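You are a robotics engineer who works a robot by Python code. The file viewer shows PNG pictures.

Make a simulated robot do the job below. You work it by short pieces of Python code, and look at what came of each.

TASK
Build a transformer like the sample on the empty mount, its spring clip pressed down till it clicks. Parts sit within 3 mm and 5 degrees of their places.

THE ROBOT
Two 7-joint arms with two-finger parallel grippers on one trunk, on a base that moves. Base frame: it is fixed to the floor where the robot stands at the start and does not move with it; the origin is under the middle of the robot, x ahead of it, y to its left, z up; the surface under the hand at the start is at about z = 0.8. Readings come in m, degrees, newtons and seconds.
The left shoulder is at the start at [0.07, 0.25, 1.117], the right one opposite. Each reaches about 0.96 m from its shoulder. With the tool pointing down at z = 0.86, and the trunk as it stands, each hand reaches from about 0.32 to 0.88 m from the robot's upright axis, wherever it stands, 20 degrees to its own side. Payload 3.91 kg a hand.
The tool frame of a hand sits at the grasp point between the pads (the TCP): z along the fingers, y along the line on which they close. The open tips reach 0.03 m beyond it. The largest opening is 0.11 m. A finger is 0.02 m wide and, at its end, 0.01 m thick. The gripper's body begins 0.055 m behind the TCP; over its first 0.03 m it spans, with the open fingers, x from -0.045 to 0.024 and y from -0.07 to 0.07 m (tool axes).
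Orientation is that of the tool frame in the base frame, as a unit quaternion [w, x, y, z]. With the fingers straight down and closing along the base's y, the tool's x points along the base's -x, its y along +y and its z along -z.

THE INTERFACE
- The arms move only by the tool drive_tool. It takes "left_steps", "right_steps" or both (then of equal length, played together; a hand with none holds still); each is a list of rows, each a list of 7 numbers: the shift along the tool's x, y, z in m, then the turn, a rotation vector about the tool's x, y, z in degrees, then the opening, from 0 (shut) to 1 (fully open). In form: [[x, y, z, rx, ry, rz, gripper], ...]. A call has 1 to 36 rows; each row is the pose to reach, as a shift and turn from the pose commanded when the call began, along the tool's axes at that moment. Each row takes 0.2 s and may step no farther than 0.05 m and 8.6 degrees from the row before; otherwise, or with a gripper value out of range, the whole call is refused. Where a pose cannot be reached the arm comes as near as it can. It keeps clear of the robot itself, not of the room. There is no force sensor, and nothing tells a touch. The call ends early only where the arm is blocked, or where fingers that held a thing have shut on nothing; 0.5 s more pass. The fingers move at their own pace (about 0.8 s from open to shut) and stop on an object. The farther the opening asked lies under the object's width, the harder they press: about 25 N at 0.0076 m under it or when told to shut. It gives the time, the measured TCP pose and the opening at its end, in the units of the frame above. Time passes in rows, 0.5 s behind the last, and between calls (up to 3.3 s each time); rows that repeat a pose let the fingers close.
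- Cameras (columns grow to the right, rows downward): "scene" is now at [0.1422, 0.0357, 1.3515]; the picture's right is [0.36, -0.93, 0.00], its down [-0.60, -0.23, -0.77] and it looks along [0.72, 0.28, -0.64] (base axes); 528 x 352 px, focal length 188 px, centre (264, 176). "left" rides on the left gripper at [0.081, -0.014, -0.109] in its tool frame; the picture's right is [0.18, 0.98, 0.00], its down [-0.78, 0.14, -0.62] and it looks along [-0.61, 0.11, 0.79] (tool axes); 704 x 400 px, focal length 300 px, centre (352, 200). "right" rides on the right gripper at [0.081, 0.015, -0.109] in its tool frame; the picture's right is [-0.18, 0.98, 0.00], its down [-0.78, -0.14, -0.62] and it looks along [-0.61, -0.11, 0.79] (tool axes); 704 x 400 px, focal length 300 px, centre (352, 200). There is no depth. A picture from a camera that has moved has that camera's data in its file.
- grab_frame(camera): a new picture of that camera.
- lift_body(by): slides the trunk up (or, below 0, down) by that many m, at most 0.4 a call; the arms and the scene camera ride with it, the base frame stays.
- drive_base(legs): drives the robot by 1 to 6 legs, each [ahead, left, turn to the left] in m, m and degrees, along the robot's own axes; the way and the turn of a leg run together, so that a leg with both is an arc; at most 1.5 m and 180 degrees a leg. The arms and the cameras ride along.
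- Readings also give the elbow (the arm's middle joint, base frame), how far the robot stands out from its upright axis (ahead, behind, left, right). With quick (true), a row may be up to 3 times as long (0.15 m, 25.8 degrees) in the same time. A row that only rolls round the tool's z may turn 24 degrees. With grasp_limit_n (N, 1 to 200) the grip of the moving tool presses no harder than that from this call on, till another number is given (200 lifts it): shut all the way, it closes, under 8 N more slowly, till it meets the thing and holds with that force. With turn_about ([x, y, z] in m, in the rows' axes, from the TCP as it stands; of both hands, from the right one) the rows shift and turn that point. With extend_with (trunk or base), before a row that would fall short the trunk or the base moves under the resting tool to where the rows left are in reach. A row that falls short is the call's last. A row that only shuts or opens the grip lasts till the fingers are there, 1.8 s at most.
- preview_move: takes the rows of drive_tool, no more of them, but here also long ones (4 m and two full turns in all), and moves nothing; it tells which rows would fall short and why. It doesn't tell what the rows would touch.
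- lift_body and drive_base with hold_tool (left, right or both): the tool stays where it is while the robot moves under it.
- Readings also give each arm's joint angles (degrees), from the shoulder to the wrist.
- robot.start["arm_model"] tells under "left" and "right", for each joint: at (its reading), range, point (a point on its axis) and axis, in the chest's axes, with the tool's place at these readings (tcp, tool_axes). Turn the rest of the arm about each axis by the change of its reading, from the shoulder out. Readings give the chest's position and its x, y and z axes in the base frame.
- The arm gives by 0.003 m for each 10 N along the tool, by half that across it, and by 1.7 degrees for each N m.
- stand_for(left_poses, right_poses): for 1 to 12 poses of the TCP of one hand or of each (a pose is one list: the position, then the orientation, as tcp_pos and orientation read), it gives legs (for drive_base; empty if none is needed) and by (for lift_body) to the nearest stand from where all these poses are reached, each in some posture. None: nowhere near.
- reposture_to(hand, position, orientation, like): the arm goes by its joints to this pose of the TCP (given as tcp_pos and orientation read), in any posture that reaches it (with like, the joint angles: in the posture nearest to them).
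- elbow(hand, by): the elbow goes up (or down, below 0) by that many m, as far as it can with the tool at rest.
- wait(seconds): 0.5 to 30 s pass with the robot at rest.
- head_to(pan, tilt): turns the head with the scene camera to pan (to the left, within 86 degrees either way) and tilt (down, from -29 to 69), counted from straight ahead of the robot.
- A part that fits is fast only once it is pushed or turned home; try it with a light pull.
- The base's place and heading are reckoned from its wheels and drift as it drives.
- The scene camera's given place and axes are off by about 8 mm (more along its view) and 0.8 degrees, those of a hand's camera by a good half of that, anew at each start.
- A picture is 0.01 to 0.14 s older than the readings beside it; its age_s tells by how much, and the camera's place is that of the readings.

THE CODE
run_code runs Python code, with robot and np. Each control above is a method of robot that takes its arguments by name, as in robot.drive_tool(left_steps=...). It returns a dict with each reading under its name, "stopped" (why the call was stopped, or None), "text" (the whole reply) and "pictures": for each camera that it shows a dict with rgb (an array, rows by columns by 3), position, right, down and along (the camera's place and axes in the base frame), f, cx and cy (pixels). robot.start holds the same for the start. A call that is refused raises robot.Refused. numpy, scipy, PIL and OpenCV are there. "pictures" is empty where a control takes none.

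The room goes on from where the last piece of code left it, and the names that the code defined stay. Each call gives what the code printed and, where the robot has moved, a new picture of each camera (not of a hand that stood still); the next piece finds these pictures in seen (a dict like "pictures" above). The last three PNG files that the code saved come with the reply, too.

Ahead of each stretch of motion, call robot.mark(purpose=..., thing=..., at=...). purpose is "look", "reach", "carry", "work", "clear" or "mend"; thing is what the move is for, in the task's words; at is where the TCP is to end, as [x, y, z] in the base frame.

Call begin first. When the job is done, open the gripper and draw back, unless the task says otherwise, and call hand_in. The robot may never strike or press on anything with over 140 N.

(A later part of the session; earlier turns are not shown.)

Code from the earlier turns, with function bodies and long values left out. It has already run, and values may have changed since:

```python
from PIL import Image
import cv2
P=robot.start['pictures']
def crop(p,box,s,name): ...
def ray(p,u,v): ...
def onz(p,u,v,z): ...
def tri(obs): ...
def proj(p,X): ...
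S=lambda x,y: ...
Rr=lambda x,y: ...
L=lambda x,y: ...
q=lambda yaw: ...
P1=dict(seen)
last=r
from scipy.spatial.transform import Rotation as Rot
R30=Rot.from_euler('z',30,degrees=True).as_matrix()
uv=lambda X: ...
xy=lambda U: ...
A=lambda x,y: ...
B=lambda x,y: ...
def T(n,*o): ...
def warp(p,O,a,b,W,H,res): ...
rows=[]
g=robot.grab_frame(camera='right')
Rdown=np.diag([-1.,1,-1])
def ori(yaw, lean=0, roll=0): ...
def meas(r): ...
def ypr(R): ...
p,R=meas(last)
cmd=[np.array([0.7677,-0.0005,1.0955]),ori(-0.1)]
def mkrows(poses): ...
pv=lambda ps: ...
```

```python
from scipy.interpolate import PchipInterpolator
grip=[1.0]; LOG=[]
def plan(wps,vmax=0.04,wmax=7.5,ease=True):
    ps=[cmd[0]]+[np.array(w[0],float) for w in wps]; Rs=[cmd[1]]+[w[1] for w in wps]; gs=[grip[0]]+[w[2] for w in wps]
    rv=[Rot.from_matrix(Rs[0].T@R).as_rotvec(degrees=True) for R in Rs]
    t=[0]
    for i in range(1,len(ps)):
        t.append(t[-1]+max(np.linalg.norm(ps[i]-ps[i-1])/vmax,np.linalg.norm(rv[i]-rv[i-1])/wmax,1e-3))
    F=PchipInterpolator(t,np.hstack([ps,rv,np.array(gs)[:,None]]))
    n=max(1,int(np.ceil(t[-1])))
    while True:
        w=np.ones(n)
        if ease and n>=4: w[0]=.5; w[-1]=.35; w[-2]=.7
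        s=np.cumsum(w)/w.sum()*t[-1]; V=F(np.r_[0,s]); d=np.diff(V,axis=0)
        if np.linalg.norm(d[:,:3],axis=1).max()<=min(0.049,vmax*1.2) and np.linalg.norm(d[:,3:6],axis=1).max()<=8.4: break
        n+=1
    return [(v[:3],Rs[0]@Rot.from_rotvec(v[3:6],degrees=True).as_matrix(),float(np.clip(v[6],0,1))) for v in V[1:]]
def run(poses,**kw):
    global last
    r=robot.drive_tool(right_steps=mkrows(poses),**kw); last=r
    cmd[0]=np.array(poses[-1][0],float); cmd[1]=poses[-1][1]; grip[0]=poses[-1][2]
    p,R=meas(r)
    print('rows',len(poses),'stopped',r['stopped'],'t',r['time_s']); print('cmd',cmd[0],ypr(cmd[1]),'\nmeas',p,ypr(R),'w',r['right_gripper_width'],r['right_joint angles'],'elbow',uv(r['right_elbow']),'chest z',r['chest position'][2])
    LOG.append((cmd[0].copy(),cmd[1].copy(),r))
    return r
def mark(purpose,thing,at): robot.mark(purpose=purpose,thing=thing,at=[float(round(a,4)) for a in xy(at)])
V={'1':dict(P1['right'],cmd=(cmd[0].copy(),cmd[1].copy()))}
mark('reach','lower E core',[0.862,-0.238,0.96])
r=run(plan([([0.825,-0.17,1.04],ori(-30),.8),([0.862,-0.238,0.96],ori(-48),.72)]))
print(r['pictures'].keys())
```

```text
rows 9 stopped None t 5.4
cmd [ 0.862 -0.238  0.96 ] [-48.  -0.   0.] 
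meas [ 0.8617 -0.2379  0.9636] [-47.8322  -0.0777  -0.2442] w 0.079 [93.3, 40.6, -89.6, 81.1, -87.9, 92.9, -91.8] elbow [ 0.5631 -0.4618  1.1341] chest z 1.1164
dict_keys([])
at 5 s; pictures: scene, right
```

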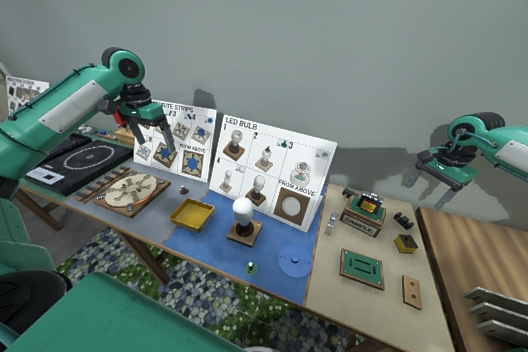

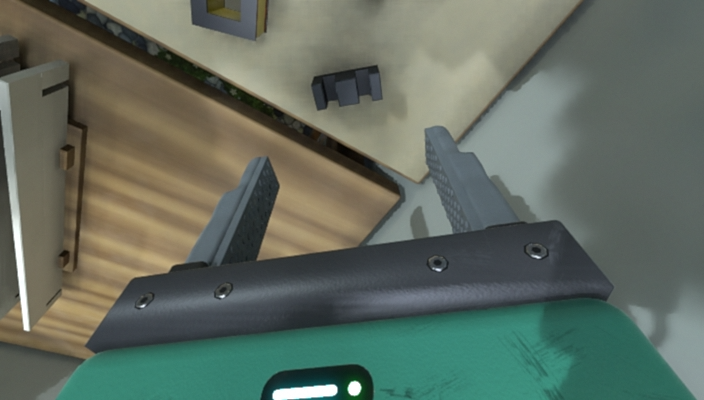

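```python
def keep(n):
    V[n]=dict(seen['right'],cmd=(cmd[0].copy(),cmd[1].copy()),w=last['right_gripper_width']); V[n+'s']=seen['scene']
    p=V[n]; Rc=R30.T@np.array([p['right'],p['down'],p['along']]).T
    Rt=Rc@RC0.T; pt=uv(p['position'])-Rt@TC0
    V[n]['tool']=(pt,Rt); print(n,'tool from cam',pt,ypr(Rt),'diff to cmd mm',(pt-cmd[0])*1000)
# nominal mount
al=np.array([-0.6064,-0.1105,0.7874]); al/=np.linalg.norm(al); ri=np.array([-0.1792,0.9838,0]); ri-=al*(ri@al); ri/=np.linalg.norm(ri)
RC0=np.array([ri,np.cross(al,ri),al]).T; TC0=np.array([0.081,0.015,-0.109]); print(RC0.T)
for p,r_ in [(P['right'],robot.start)]:
    pt,Rt=meas(r_); Rc=R30.T@np.array([p['right'],p['down'],p['along']]).T
    print(Rt.T@(uv(p['position'])-pt),(Rt.T@Rc).T)
keep('2')
crop(V['2'],(300,50,400,125),12,'a.png')
crop(V['1'],(168,125,238,182),16,'b.png')
crop(V['2'],(180,0,280,50),12,'c.png')
```

```text
[[-0.1792  0.9838  0.    ]
 [-0.7747 -0.1411 -0.6164]
 [-0.6064 -0.1105  0.7874]]
[ 0.0803  0.0143 -0.1102] [[-0.1791  0.9838 -0.0019]
 [-0.7751 -0.1423 -0.6157]
 [-0.606  -0.1088  0.788 ]]
2 tool from cam [ 0.8618 -0.2376  0.9622] [-47.6688  -0.1724  -0.132 ] diff to cmd mm [-0.2194  0.3636  2.1905]
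at 5 s; pictures: a.png, b.png, c.png
```

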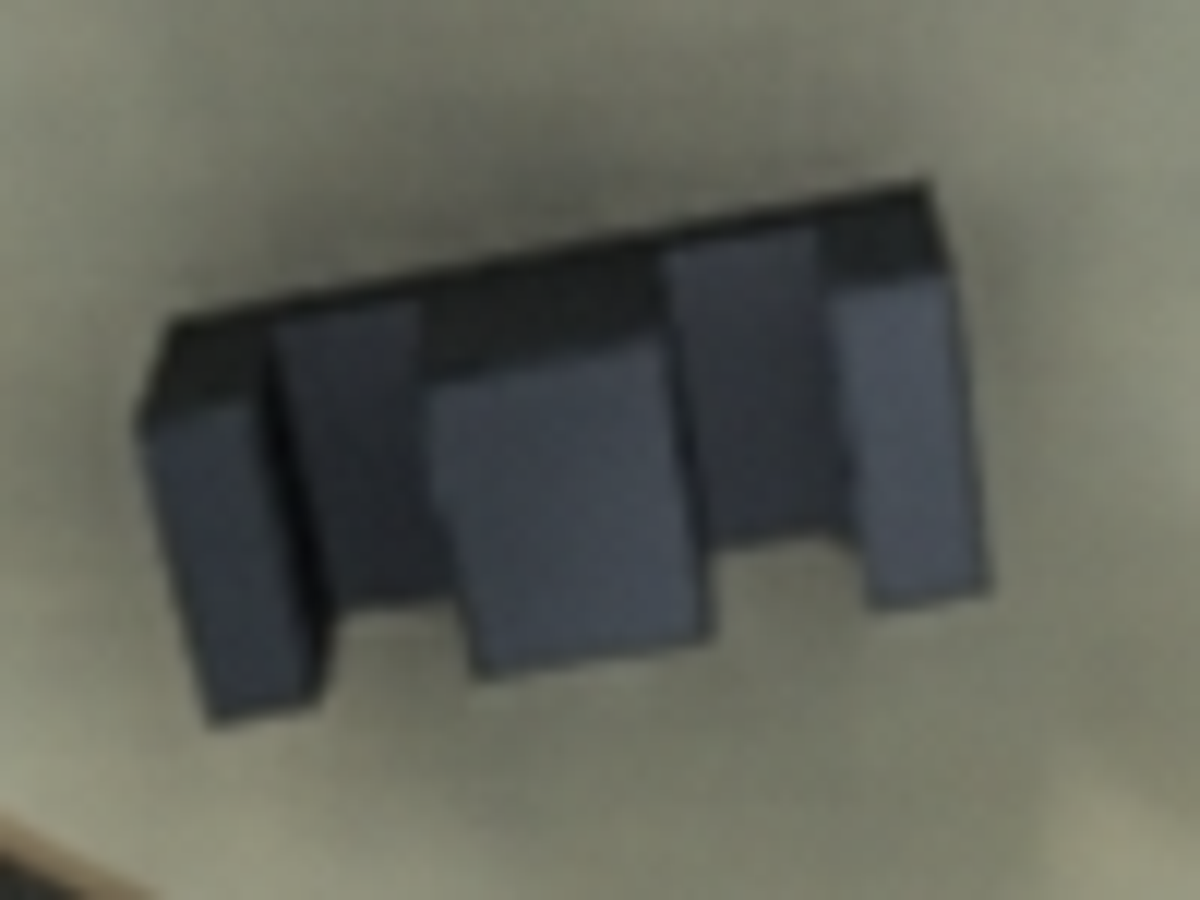

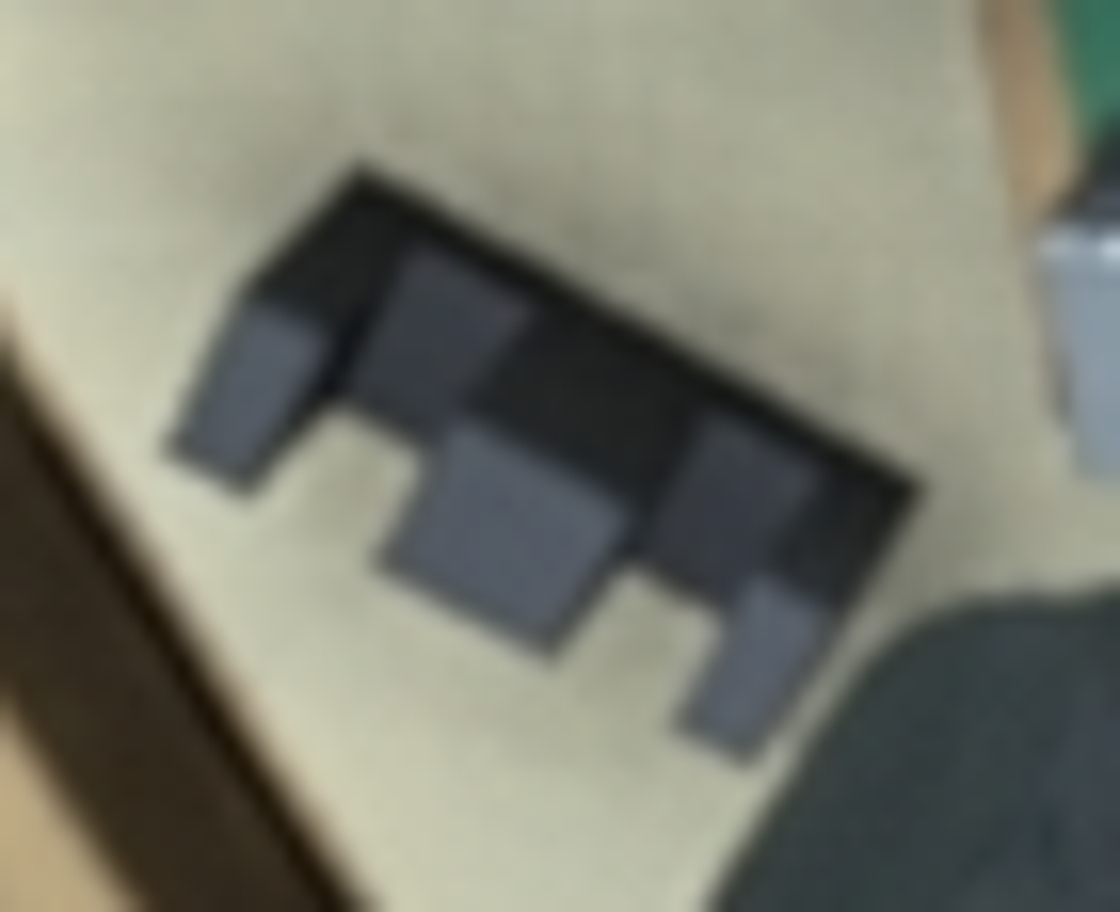

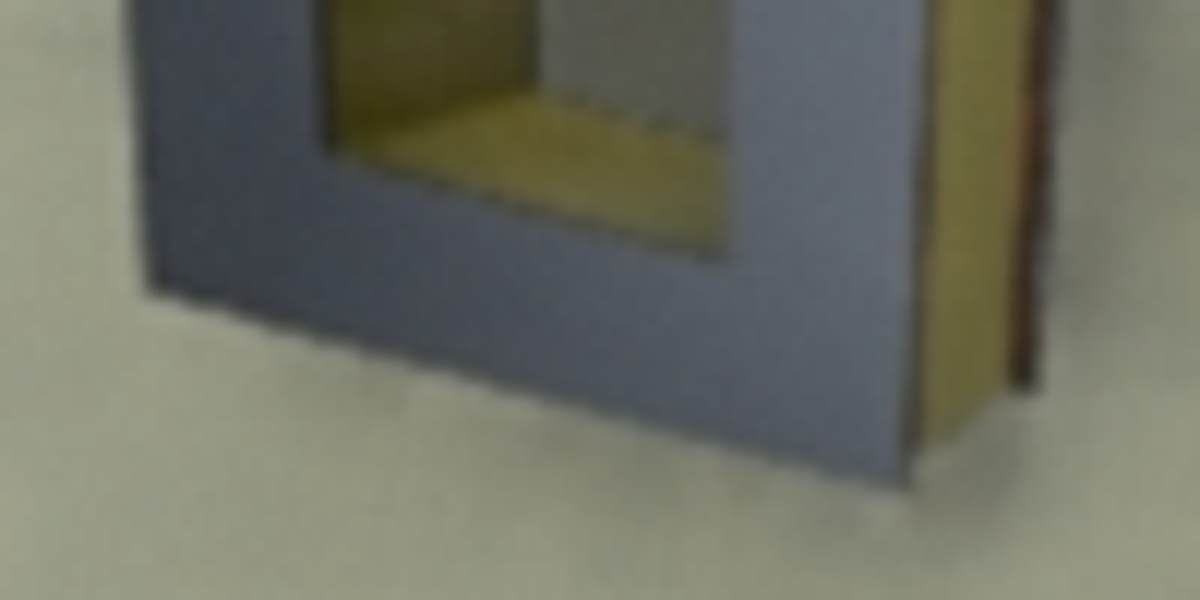

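```python
def tiles(items,s,name,gam=1.0,cols=2):
    ims=[]
    for p,box in items:
        a=(255*(p['rgb']/255.)**gam).astype(np.uint8)
        im=Image.fromarray(a).crop(box); ims.append(im.resize((int(im.width*s),int(im.height*s)),Image.BICUBIC))
    W=ims[0].width;H=ims[0].height; cols=min(cols,len(ims))
    o=Image.new('RGB',(W*cols,H*int(np.ceil(len(ims)/cols))))
    for i,im in enumerate(ims): o.paste(im,(W*(i%cols),H*(i//cols)))
    o.save(name)
tiles([(V['1'],(180,150,260,275)),(V['1'],(445,110,525,235))],8,'a.png',.7)
tiles([(V['2'],(210,145,290,270)),(V['2'],(415,115,495,240))],8,'b.png',.7)
for n,w in (('1',.11),('2',.079)):
    for sy in(-1,1):
        for x in (.01,-.01):
            c=RC0.T@(np.array([x,sy*w/2,.03])-TC0); print(n,sy,x,352+300.4*c[0]/c[2],200+300.4*c[1]/c[2])
```

```text
1 -1 0.01 246.76375243238323 161.0061686422131
1 -1 -0.01 260.4153500053069 190.751228889995
1 1 0.01 457.6498790766756 126.31882942848964
1 1 -0.01 456.3730898631546 160.94644616300351
2 -1 0.01 274.5221109458999 156.44036996642544
2 -1 -0.01 286.3379884355031 186.80844711121537
2 1 0.01 425.86262251996504 131.5473163299352
2 1 -0.01 426.9801866254923 165.41704832115002
at 5 s; pictures: a.png, b.png
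```

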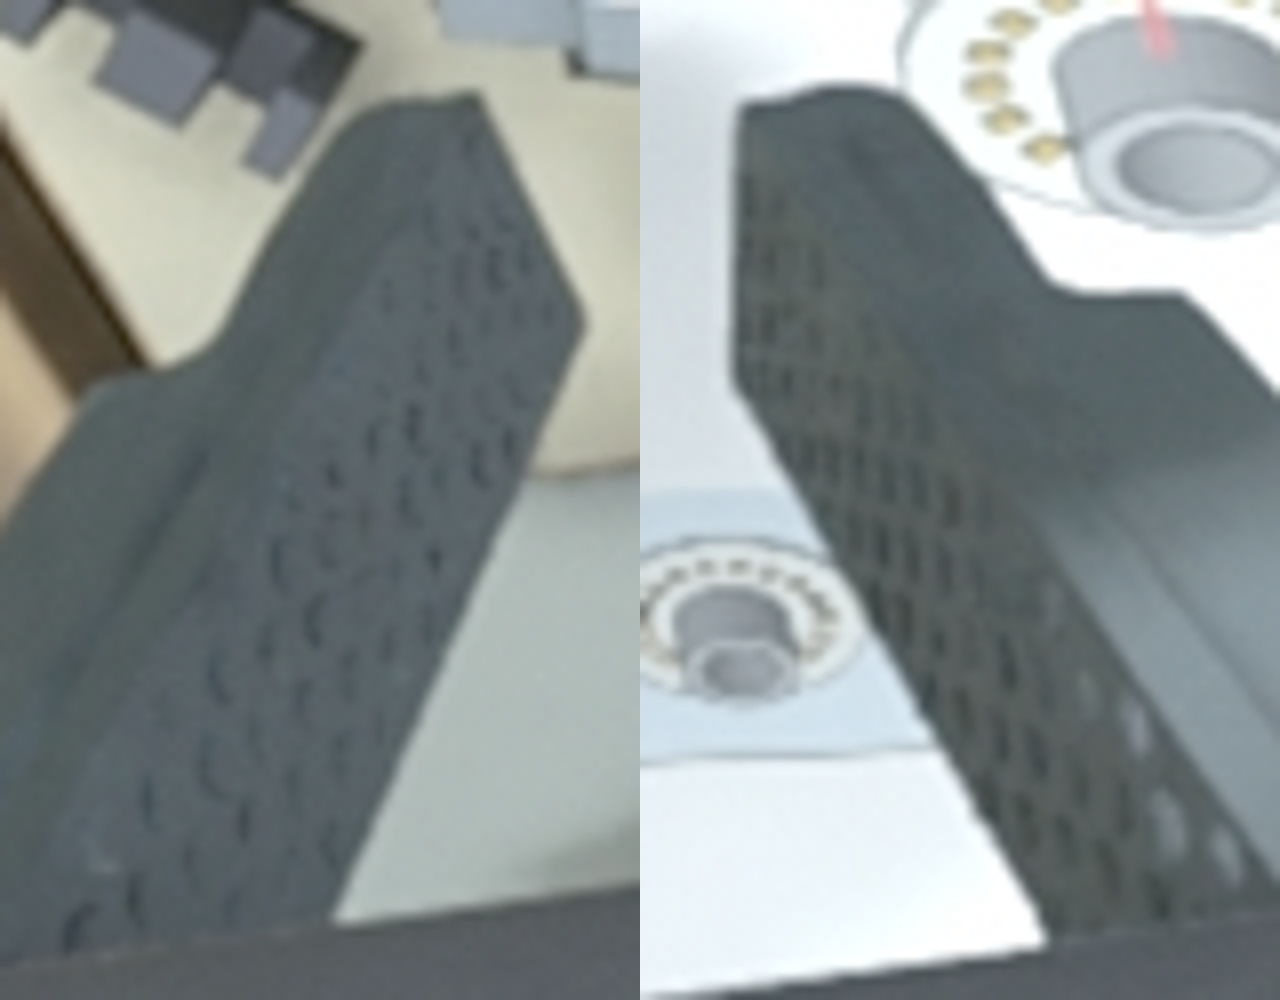

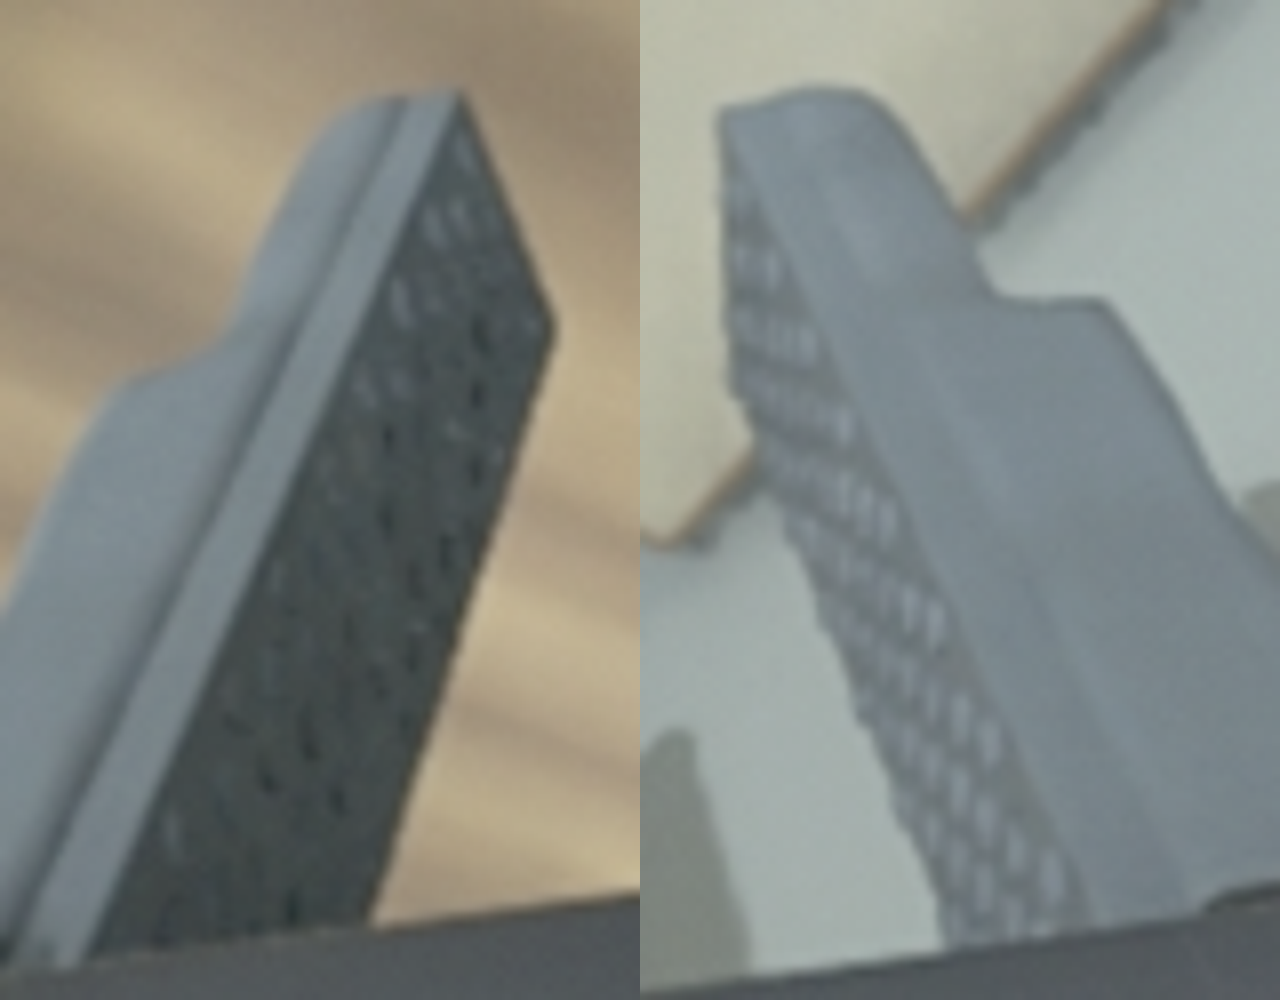

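```python
from scipy.optimize import least_squares
PR={}; X={}; OBS={}
def par(n,v,s):
    PR[n]=(v,s); X[n]=v
for k in 'xyz': par('ct'+k,0,.003); par('cr'+k,0,.4)
par('fs',1,.002); par('zt',.805,.02)
par('fw',.0102,.0005); par('fz',.03,.001); par('fy',0,.0005)
def addview(n,sp=.0006,sr=.12,odo=False):
    p=V[n]
    if 'tool' not in p:
        Rc=R30.T@np.array([p['right'],p['down'],p['along']]).T; Rt=Rc@RC0.T; p['tool']=(uv(p['position'])-Rt@TC0,Rt)
    for k in 'xyz':
        par(f'v{n}t{k}',0,.005 if odo and k!='z' else sp); par(f'v{n}r{k}',0,.6 if odo and k=='z' else sr)
def rv(a):
    a=np.radians(a); return cv2.Rodrigues(np.array(a,float))[0]
def toolpose(x,n):
    pt,Rt=V[n]['tool']; return pt+np.array([x[f'v{n}t{k}'] for k in 'xyz']), rv([x[f'v{n}r{k}'] for k in 'xyz'])@Rt
def mount(x): return TC0+np.array([x['ct'+k] for k in 'xyz']), rv([x['cr'+k] for k in 'xyz'])@RC0
def Rz(a): return rv([0,0,a])
def cam_from(x,n,obj):
    tc,Rc=mount(x)
    if obj=='tool': return Rc.T,-Rc.T@tc
    if obj.startswith('h'):   # held: pose in the tool frame
        Ro=Rdown@rv([x[obj+'r'+k] for k in 'xyz']); to=np.array([x[obj+'t'+k] for k in 'xyz'])
        return Rc.T@Ro,Rc.T@(to-tc)
    pt,Rt=toolpose(x,n); Rw=Rt@Rc; pw=pt+Rt@tc
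    if obj=='w': return Rw.T,-Rw.T@pw
    Ro=Rz(x[obj+'a']); to=np.array([x[obj+'u'],x[obj+'v'],x['zt']+x.get(obj+'z',0)])
    return Rw.T@Ro,Rw.T@(to-pw)
def pr(x,n,obj,pts):
    R,t=cam_from(x,n,obj); c=np.array(pts,float)@R.T+t
    return np.array([352,200])+300.4*x['fs']*c[...,:2]/c[...,2:]
def pts(key,n,obj,org,s,lst,sig=.4):
    code=compile('['+','.join('('+e+')' for e,_,_ in lst)+']','','eval')
    OBS[key]=('p',n,obj,code,np.array([[org[0]+a/s,org[1]+b/s] for _,a,b in lst]),sig)
def res1(x,o):
    if o[0]=='p': return ((pr(x,o[1],o[2],eval(o[3],{},x))-o[4])/o[5]).ravel()
    if o[0]=='e':
        E=pr(x,o[1],o[2],eval(o[3],{},x)); idx,q=o[4]; a=E[idx,0]; d=E[idx,1]-a; d/=np.linalg.norm(d,axis=1)[:,None]
        return ((q-a)[:,0]*d[:,1]-(q-a)[:,1]*d[:,0])/o[5]
    if o[0]=='c': return np.atleast_1d(o[1](x))/o[5]
SD={}
def solve(show=()):
    names=list(PR); m=np.array([PR[k][0] for k in names],float); s=np.array([PR[k][1] for k in names],float)
    def f(z):
        x=dict(zip(names,m+z*s)); r=np.concatenate([res1(x,o) for o in OBS.values()])
        r=np.sign(r)*np.sqrt(2*4*(np.sqrt(1+r*r/4)-1))
        return np.r_[z,r]
    o=least_squares(f,(np.array([X[k] for k in names])-m)/s,method='lm',max_nfev=40*len(names))
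    X.update(zip(names,m+o.x*s)); C=np.linalg.inv(o.jac.T@o.jac); SD.update(zip(names,np.sqrt(np.diag(C))*s))
    print('rms px',{k:round(float(np.sqrt(np.mean((res1(X,o)*(o[5] if o[0]!='c' else 1))**2))),2) for k,o in OBS.items()})
    print('; '.join(f'{k}={X[k]:.4f}±{SD[k]:.4f}' for k in names if k.startswith(tuple(show))))
def obj(n,u,v,a,z=None):
    par(n+'u',u,.03);par(n+'v',v,.03);par(n+'a',a,20)
    if z is not None: par(n+'z',z,.02)
V['0']=dict(P['right']); addview('0',odo=True); addview('1'); addview('2')
obj('E',.865,-.24,-48); obj('C',.765,-.235,17); obj('S',.82,-.105,-14,.06); obj('M',.634,-.11,0,.012)
for k,v in dict(eL=.055,eT=.021,eH=.0275,eb=.009,eo=.008,ec=.017,kX=.041,kY=.036,kH=.035,kx=.023,ky=.019,mx=.028,my=.042).items(): par(k,v,.01)
pts('f1','1','tool',(180,150),8,[('fw,-.055-fy,fz',477,91),('-fw,-.055-fy,fz',588,324)])
pts('f1b','1','tool',(445-80,110),8,[('fw,.055+fy,fz',737,102),('-fw,.055+fy,fz',730,380)])
pts('f2','2','tool',(210,145),8,[('fw,-.0396-fy,fz',462,88),('-fw,-.0396-fy,fz',558,324)])
pts('f2b','2','tool',(415-80,115),8,[('fw,.0396+fy,fz',718,109),('-fw,.0396+fy,fz',729,384)])
pts('E2','2','E',(300,50),12,[('-eT/2,-eL/2,0',173,320),('-eT/2,eL/2,0',931,178),('-eT/2,-eL/2,eH',134,421),('eT/2,-eL/2,eH',207,730),('eT/2,-eL/2+eo,eH',318,712),('eT/2,eL/2-eo,eH',869,613),('eT/2,eL/2,eH',992,592),('-eT/2,eL/2,eH',955,272),('-eT/2,eL/2-eo,eH',830,294),('-eT/2,-eL/2+eo,eb',272,326),('-eT/2,-ec/2,eb',420,299),('-eT/2,ec/2,eb',665,254),('-eT/2,eL/2-eo,eb',818,226)])
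pts('E1','1','E',(168,125),16,[('-eT/2,-eL/2,0',359,157),('-eT/2,eL/2,0',928,484),('-eT/2,-eL/2,eH',238,297),('eT/2,-eL/2,eH',160,453),('eT/2,-eL/2+eo,eH',246,499),('eT/2,eL/2-eo,eH',668,729),('eT/2,eL/2,eH',752,772),('-eT/2,eL/2,eH',835,615)])
pts('C1','1','C',(125,0),5,[('-kX/2,-kY/2,kH',70,405),('-kX/2,kY/2,kH',181,326),('kX/2,kY/2,kH',316,484),('kX/2,-kY/2,kH',211,553),('-kX/2,kY/2,0',248,291),('kX/2,kY/2,0',372,440)])
pts('C2','2','C',(180,0),12,[('-kX/2,-kY/2,kH',146,294),('kX/2,-kY/2,kH',912,492),('kX/2,-kY/2,0',1040,392),('-kx/2,-ky/2,kH',325,155),('kx/2,-ky/2,kH',728,262),('-kx/2,-ky/2,0',540,88)])
pts('S1','1','S',(215,60),9,[('-mx,-my,0',177,364),('-mx,my,0',845,405),('mx,my,0',853,798)])
pts('S0','0','S',(420,0),4,[('-mx,-my,0',756,583),('-mx,my,0',1075,472),('mx,-my,0',751,717)])
pts('M0','0','M',(420,0),4,[('-mx,-my,0',451,111),('mx,-my,0',519,271),('mx,my,0',826,62)])
solve(('c','z','f','E','e','C','k','S','M','m','v0'))
```

```text
rms px {'f1': 0.22, 'f1b': 0.13, 'f2': 0.36, 'f2b': 0.28, 'E2': 0.17, 'E1': 0.26, 'C1': 0.3, 'C2': 0.3, 'S1': 0.11, 'S0': 0.1, 'M0': 0.09}
ctx=-0.0043±0.0007; crx=-0.1854±0.1546; cty=0.0018±0.0005; cry=0.4573±0.1834; ctz=0.0020±0.0013; crz=0.4792±0.1147; fs=1.0000±0.0019; zt=0.8030±0.0023; fw=0.0096±0.0001; fz=0.0298±0.0010; fy=0.0005±0.0003; v0tx=0.0010±0.0037; v0rx=0.0110±0.1158; v0ty=-0.0004±0.0040; v0ry=-0.0172±0.1158; v0tz=0.0001±0.0006; v0rz=0.2819±0.3648; Eu=0.8602±0.0009; Ev=-0.2374±0.0010; Ea=-48.4493±0.2443; Cu=0.7608±0.0007; Cv=-0.2264±0.0009; Ca=17.6909±0.3101; Su=0.8211±0.0019; Sv=-0.1044±0.0018; Sa=-14.5668±0.3304; Sz=0.0571±0.0049; Mu=0.6396±0.0019; Mv=-0.1054±0.0021; Ma=-0.0211±0.5168; Mz=0.0080±0.0061; eL=0.0540±0.0004; eT=0.0207±0.0003; eH=0.0248±0.0006; eb=0.0073±0.0009; eo=0.0079±0.0002; ec=0.0170±0.0005; kX=0.0415±0.0003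; kY=0.0371±0.0005; kH=0.0339±0.0007; kx=0.0215±0.0004; ky=0.0185±0.0006; mx=0.0282±0.0004; my=0.0423±0.0006
at 5 s; pictures: none, as the robot has not moved
```

```python
mark('reach','lower E core',[0.8603,-0.2376,0.872])
r=run(plan([([0.8603,-0.2376,0.872],ori(-48.6),.66)],vmax=.028))
```

```text
rows 5 stopped None t 6.8
cmd [ 0.8603 -0.2376  0.872 ] [-48.6  -0.    0. ] 
meas [ 0.8585 -0.2376  0.8725] [-48.7551   0.0373  -0.226 ] w 0.0733 [87.1, 40.8, -93.1, 81.6, -91.5, 84.7, -90.5] elbow [ 0.5641 -0.4644  1.1015] chest z 1.1158
at 7 s; pictures: scene, right
```

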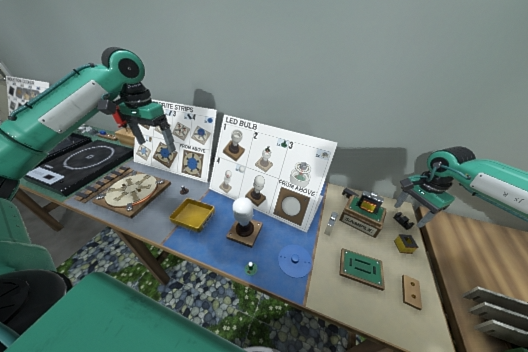

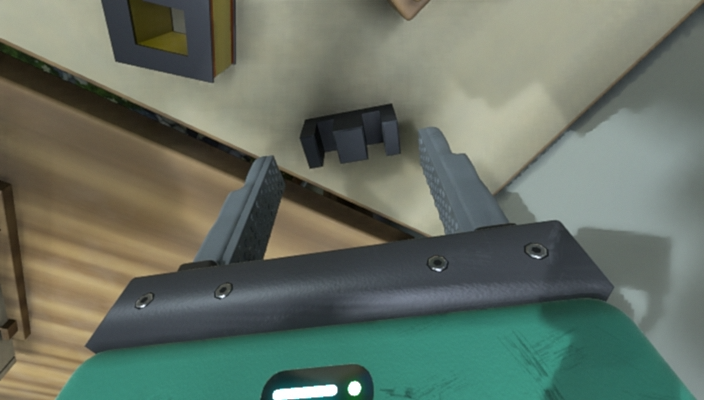

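```python
keep('3')
def overlay(n,items,box,s,name,gam=.8):
    a=(255*(V[n]['rgb']/255.)**gam).astype(np.uint8)
    im=Image.fromarray(a).crop(box); im=np.array(im.resize((int(im.width*s),int(im.height*s)),Image.BICUBIC))
    for ob,edges in items:
        E=pr(X,n,ob,eval(ecode(edges),{},X))
        for e in E:
            q=((e-box[:2])*s*16).astype(int); cv2.line(im,tuple(map(int,q[0])),tuple(map(int,q[1])),(255,0,0),1,cv2.LINE_AA,4)
    Image.fromarray(im).save(name)
def ecode(edges): return compile('['+','.join(f'[({a}),({b})]' for a,b in edges)+']','','eval')
def loop(*p): return list(zip(p,p[1:]+p[:1]))
def chain(*p): return list(zip(p,p[1:]))
def rect(x0,x1,y0,y1,z): return loop(f'{x0},{y0},{z}',f'{x1},{y0},{z}',f'{x1},{y1},{z}',f'{x0},{y1},{z}')
EW=rect('-eT/2','eT/2','-eL/2','-eL/2+eo','eH')+rect('-eT/2','eT/2','eL/2-eo','eL/2','eH')+rect('-eT/2','eT/2','-ec/2','ec/2','eH')+chain('-eT/2,-eL/2,eH','-eT/2,-eL/2,0','-eT/2,eL/2,0','-eT/2,eL/2,eH')
overlay('3',[('E',EW)],(270,95,435,200),8,'a.png')
```

```text
3 tool from cam [ 0.8601 -0.2381  0.874 ] [-48.6895  -0.2004  -0.2264] diff to cmd mm [-0.2019 -0.5045  1.9775]
Traceback (most recent call last):
  File "code14", line 7, in overlay
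    E=pr(X,n,ob,eval(ecode(edges),{},X))
  File "code12", line 32, in pr
    R,t=cam_from(x,n,obj); c=np.array(pts,float)@R.T+t
        ~~~~~~~~^^^^^^^^^
  File "code12", line 27, in cam_from
    pt,Rt=toolpose(x,n); Rw=Rt@Rc; pw=pt+Rt@tc
          ~~~~~~~~^^^^^
  File "code12", line 18, in toolpose
    pt,Rt=V[n]['tool']; return pt+np.array([x[f'v{n}t{k}'] for k in 'xyz']), rv([x[f'v{n}r{k}'] for k in 'xyz'])@Rt
                                            ~^^^^^^^^^^^^^
KeyError: 'v3tx'
at 7 s; pictures: none, as the robot has not moved
```

```python
from scipy.ndimage import map_coordinates
addview('3')
def edges(key,n,ob,eds,rng=2.5,thr=3,sig=.5,step=4,marg=2.5):
    code=ecode(eds); E=pr(X,n,ob,eval(code,{},X)); img=V[n]['rgb'].astype(float)
    idx=[];Q=[]; ts=np.arange(-rng-.5,rng+.501,.1)
    for i,(a,b) in enumerate(E):
        Ln=np.linalg.norm(b-a)
        if Ln<2*marg+1: continue
        d=(b-a)/Ln; nn=np.array([-d[1],d[0]]); k=max(1,int((Ln-2*marg)/step))
        for s in marg+(np.arange(k)+.5)*(Ln-2*marg)/k:
            c=a+d*s
            if not(4<c[0]<700 and 4<c[1]<396): continue
            G=c+ts[:,None,None]*nn+np.linspace(-1.2,1.2,5)[None,:,None]*d
            prof=cv2.remap(img.astype(np.float32),(G[...,0]-.5).astype(np.float32),(G[...,1]-.5).astype(np.float32),cv2.INTER_CUBIC).mean(1)
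            lum=prof@np.array([.3,.59,.11])
            g=np.abs(lum[10:]-lum[:-10]); j=g.argmax()
            if g[j]<thr or j==0 or j==len(g)-1: continue
            lo=j;hi=j
            while lo>0 and g[lo-1]>.6*g[j]: lo-=1
            while hi<len(g)-1 and g[hi+1]>.6*g[j]: hi+=1
            w=g[lo:hi+1]-.6*g[j]; t=(ts[5:-5][lo:hi+1]*w).sum()/w.sum()
            idx.append(i);Q.append(c+nn*t)
    OBS[key]=('e',n,ob,code,(np.array(idx),np.array(Q)),sig)
CW=rect('-kX/2','kX/2','-kY/2','kY/2','kH')+rect('-kx/2','kx/2','-ky/2','ky/2','kH')
overlay('3',[('E',EW)],(270,95,435,200),8,'a.png')
overlay('3',[('C',CW)],(90,0,255,100),8,'b.png')
```

```text
at 7 s; pictures: a.png, b.png
```

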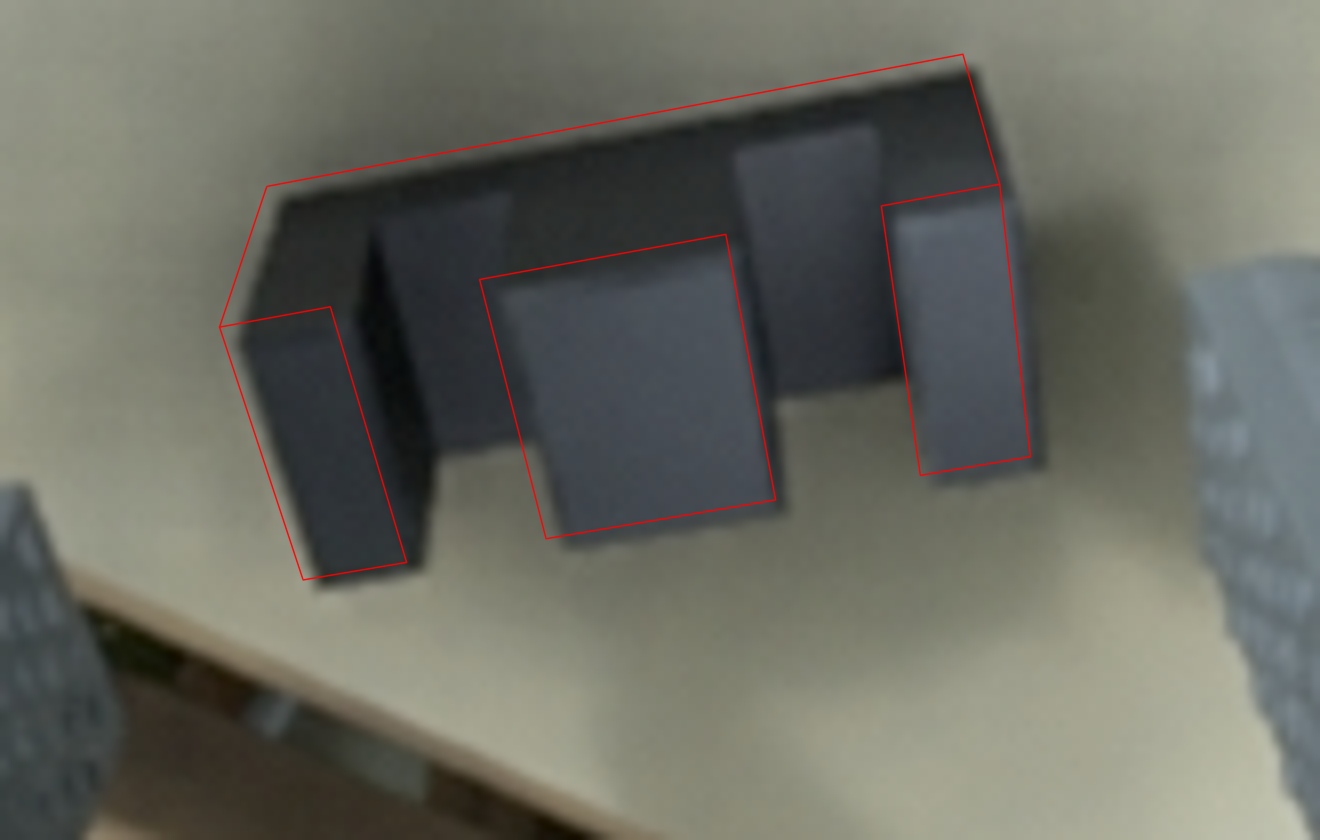

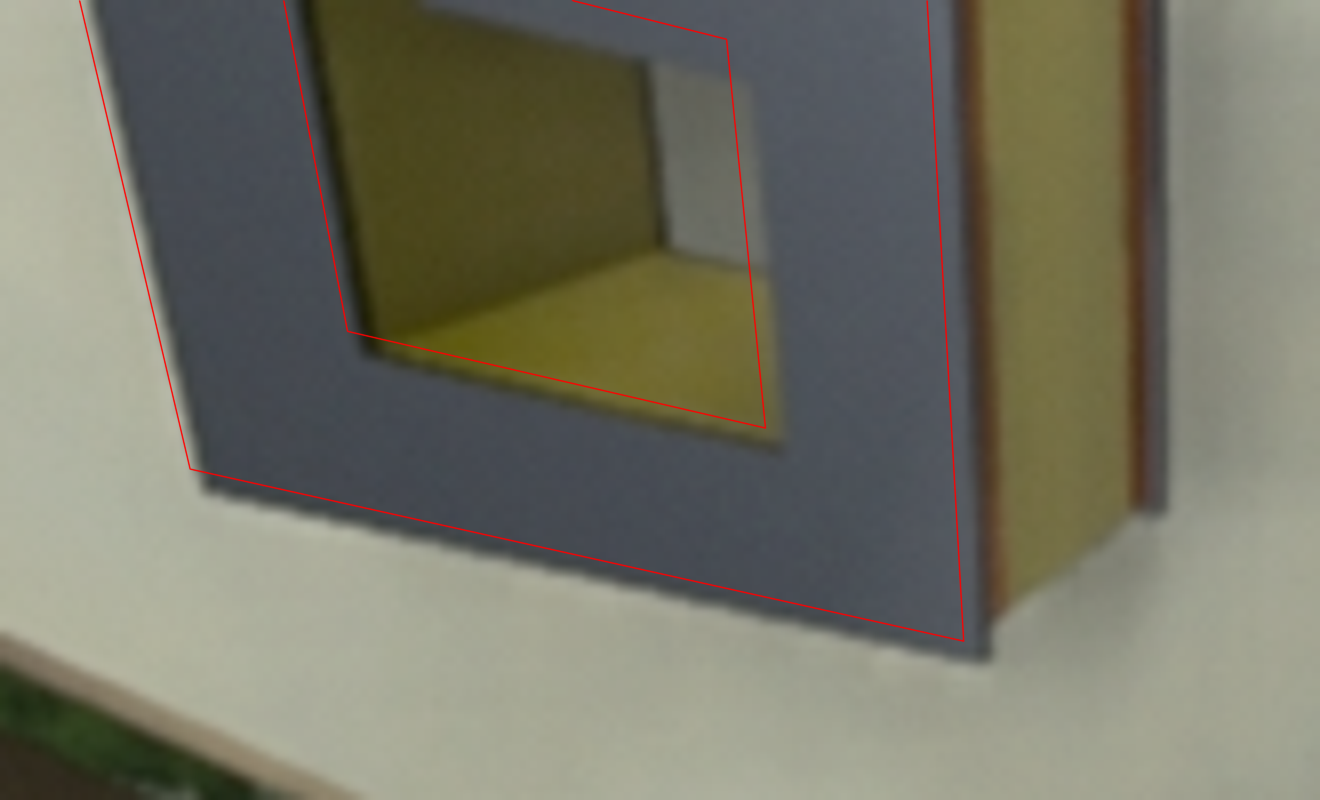

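```python
pts('E3','3','E',(270,95),8,[('-eT/2,-eL/2,0',282,200),('-eT/2,eL/2,0',978,68),('-eT/2,-eL/2,eH',237,345),('eT/2,-eL/2,eH',317,592),('eT/2,eL/2,eH',1046,470),('-eT/2,-ec/2,eb',512,191),('-eT/2,ec/2,eb',733,150),('-eT/2,eL/2-eo,eb',876,123)])
pts('C3','3','C',(90,0),8,[('-kX/2,-kY/2,kH',204,491),('kX/2,-kY/2,kH',984,664),('kX/2,-kY/2,0',1168,517),('-kx/2,-ky/2,kH',361,354),('kx/2,-ky/2,kH',785,453),('-kx/2,-ky/2,0',671,246)])
solve(())
ES=rect('-eT/2','eT/2','eL/2-eo','eL/2','eH')+chain('eT/2,-eL/2+eo,eH','eT/2,-eL/2,eH','-eT/2,-eL/2,eH','-eT/2,-eL/2,0','-eT/2,eL/2,0','-eT/2,eL/2,eH')+[('eT/2,-eL/2+eo,eb','eT/2,-ec/2,eb'),('eT/2,eL/2-eo,eb','eT/2,ec/2,eb'),('-eT/2,-eL/2+eo,eb','-eT/2,-ec/2,eb'),('-eT/2,eL/2-eo,eb','-eT/2,ec/2,eb'),('eT/2,-eL/2+eo,eb','eT/2,-eL/2+eo,eH')]
for n in '23': edges('Ee'+n,n,'E',ES,rng=1.5); edges('Ce'+n,n,'C',[CW[0],CW[3],CW[4],CW[5],CW[6],CW[7]],rng=1.5,step=8)
solve(('c','z','f','E','e','C','k','S','M','m','v3'))
def rel(n,ob):
    pt,Rt=toolpose(X,n); to=np.array([X[ob+'u'],X[ob+'v'],X['zt']+X.get(ob+'z',0)])
    print(ob,'in tool mm',Rt.T@(to-pt)*1000,'world d',(to-pt)*1000,'yaw diff',X[ob+'a']-ypr(Rt)[0],'tool',pt,ypr(Rt)); return to-pt
rel('3','E')
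overlay('3',[('E',EW)],(270,95,435,200),8,'a.png',.6)
```

```text
rms px {'f1': 0.23, 'f1b': 0.14, 'f2': 0.35, 'f2b': 0.28, 'E2': 0.21, 'E1': 0.27, 'C1': 0.42, 'C2': 0.21, 'S1': 0.1, 'S0': 0.1, 'M0': 0.09, 'E3': 0.11, 'C3': 0.22}

rms px {'f1': 0.23, 'f1b': 0.15, 'f2': 0.34, 'f2b': 0.27, 'E2': 0.21, 'E1': 0.3, 'C1': 0.47, 'C2': 0.29, 'S1': 0.11, 'S0': 0.1, 'M0': 0.09, 'E3': 0.22, 'C3': 0.34, 'Ee2': 0.24, 'Ce2': 0.26, 'Ee3': 0.34, 'Ce3': 0.21}
ctx=-0.0042±0.0006; crx=-0.1965±0.1242; cty=0.0017±0.0004; cry=0.4181±0.1379; ctz=0.0021±0.0013; crz=0.4568±0.1053; fs=0.9998±0.0019; zt=0.8028±0.0017; fw=0.0096±0.0001; fz=0.0298±0.0010; fy=0.0005±0.0003; Eu=0.8609±0.0006; Ev=-0.2376±0.0007; Ea=-48.4910±0.1619; Cu=0.7615±0.0005; Cv=-0.2266±0.0007; Ca=17.7065±0.1930; Su=0.8216±0.0018; Sv=-0.1045±0.0017; Sa=-14.5155±0.3291; Sz=0.0573±0.0046; Mu=0.6400±0.0018; Mv=-0.1056±0.0021; Ma=0.0080±0.5160; Mz=0.0082±0.0059; eL=0.0540±0.0003; eT=0.0207±0.0002; eH=0.0250±0.0003; eb=0.0074±0.0003; eo=0.0081±0.0001; ec=0.0168±0.0003; kX=0.0418±0.0002; kY=0.0373±0.0004; kH=0.0347±0.0004; kx=0.0217±0.0001; ky=0.0179±0.0005; mx=0.0282±0.0004; my=0.0423±0.0006; v3tx=-0.0007±0.0004; v3rx=-0.0346±0.1074; v3ty=0.0003±0.0004; v3ry=0.0091±0.1011; v3tz=-0.0002±0.0005; v3rz=-0.0268±0.0892
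E in tool mm [-1.0519  1.6383 70.961 ] world d [  1.5438   0.2483 -70.9685] yaw diff 0.22539248790233302 tool [ 0.8594 -0.2379  0.8738] [-48.7164  -0.1804  -0.2561]
at 7 s; pictures: a.png
```

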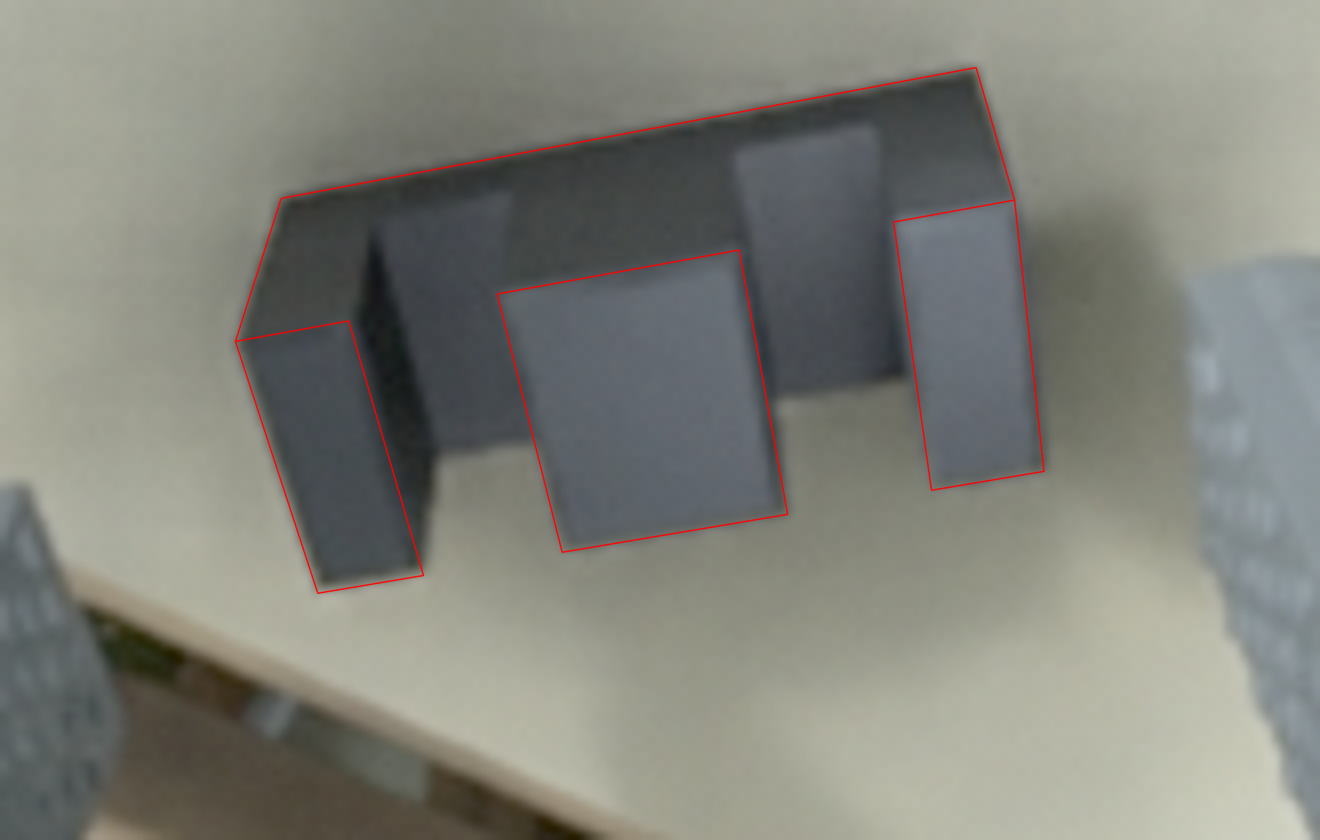

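```python
t=cmd[0]+[.0014,.0003,-.031]; Rg=ori(-48.4,.15,.22)
mark('reach','lower E core',t)
ps=plan([(t,Rg,.62)],vmax=.014)
ps+=[(t,Rg,.62),(t,Rg,0.0)]
r=run(ps,grasp_limit_n=20)
```

```text
rows 5 stopped None t 8.5
cmd [ 0.8617 -0.2373  0.841 ] [-48.4    0.15   0.22] 
meas [ 0.8599 -0.2386  0.8426] [-48.1896   0.0181  -0.1132] w 0.0545 [84.7, 40.3, -93.7, 80.5, -93.0, 82.2, -91.3] elbow [ 0.5665 -0.4623  1.0876] chest z 1.1158
at 9 s; pictures: scene, right
```

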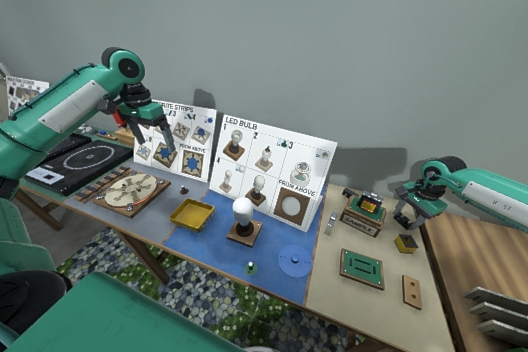

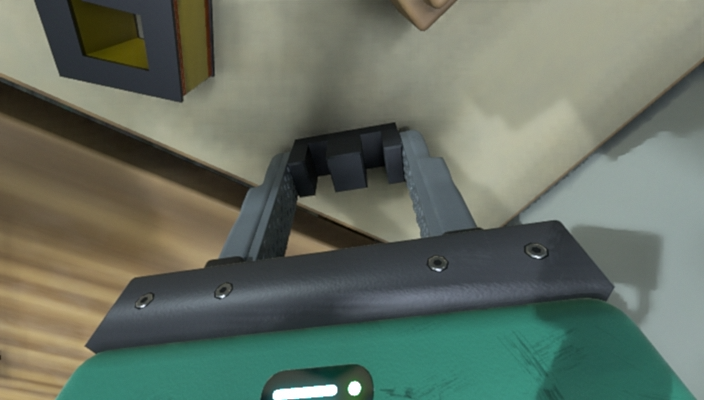

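```python
keep('4'); addview('4')
t=[0.640,-0.1056,0.89]
mark('carry','lower E core',t)
r=run(plan([([0.858,-0.2373,0.89],ori(-48),0),([0.75,-0.215,0.92],ori(-28),0),([0.66,-0.13,0.91],ori(-5),0),(t,ori(0,.15,.2),0)]))
```

```text
4 tool from cam [ 0.8616 -0.2389  0.842 ] [-48.2982  -0.0116  -0.0647] diff to cmd mm [-0.0826 -1.5966  1.0041]
rows 10 stopped stopped in row 5 (right hand): the held thing left the tool; the commanded pose is now the measured one t 10.2
cmd [ 0.64   -0.1056  0.89  ] [0.   0.15 0.2 ] 
meas [ 0.7772 -0.224   0.921 ] [-33.6691   0.1219  -0.2255] w 0.0148 [90.8, 48.1, -91.9, 100.1, -90.0, 88.7, -94.5] elbow [ 0.5317 -0.5033  1.1201] chest z 1.1183
at 10 s; pictures: scene, right
```

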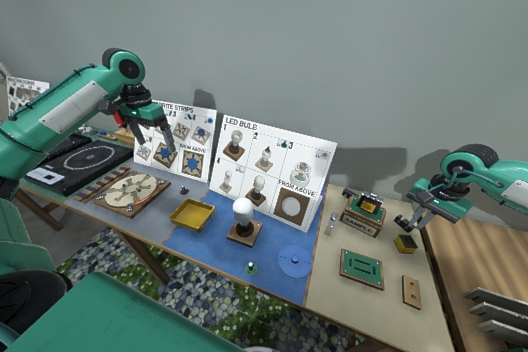

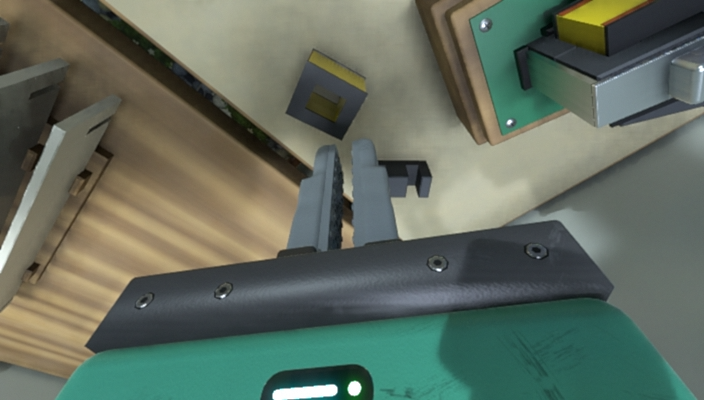

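```python
keep('5'); addview('5')
tiles([(V['5'],(240,50,460,210))],6,'a.png',.7)
overlay('4',[('E',EW)],(270,105,435,210),8,'b.png',.6)
overlay('4',[('C',CW)],(30,0,230,110),6,'c.png')
```

```text
5 tool from cam [ 0.7789 -0.2238  0.9202] [-33.5764   0.0254  -0.4556] diff to cmd mm [ 138.9325 -118.2495   30.1524]
at 10 s; pictures: a.png, b.png, c.png
```

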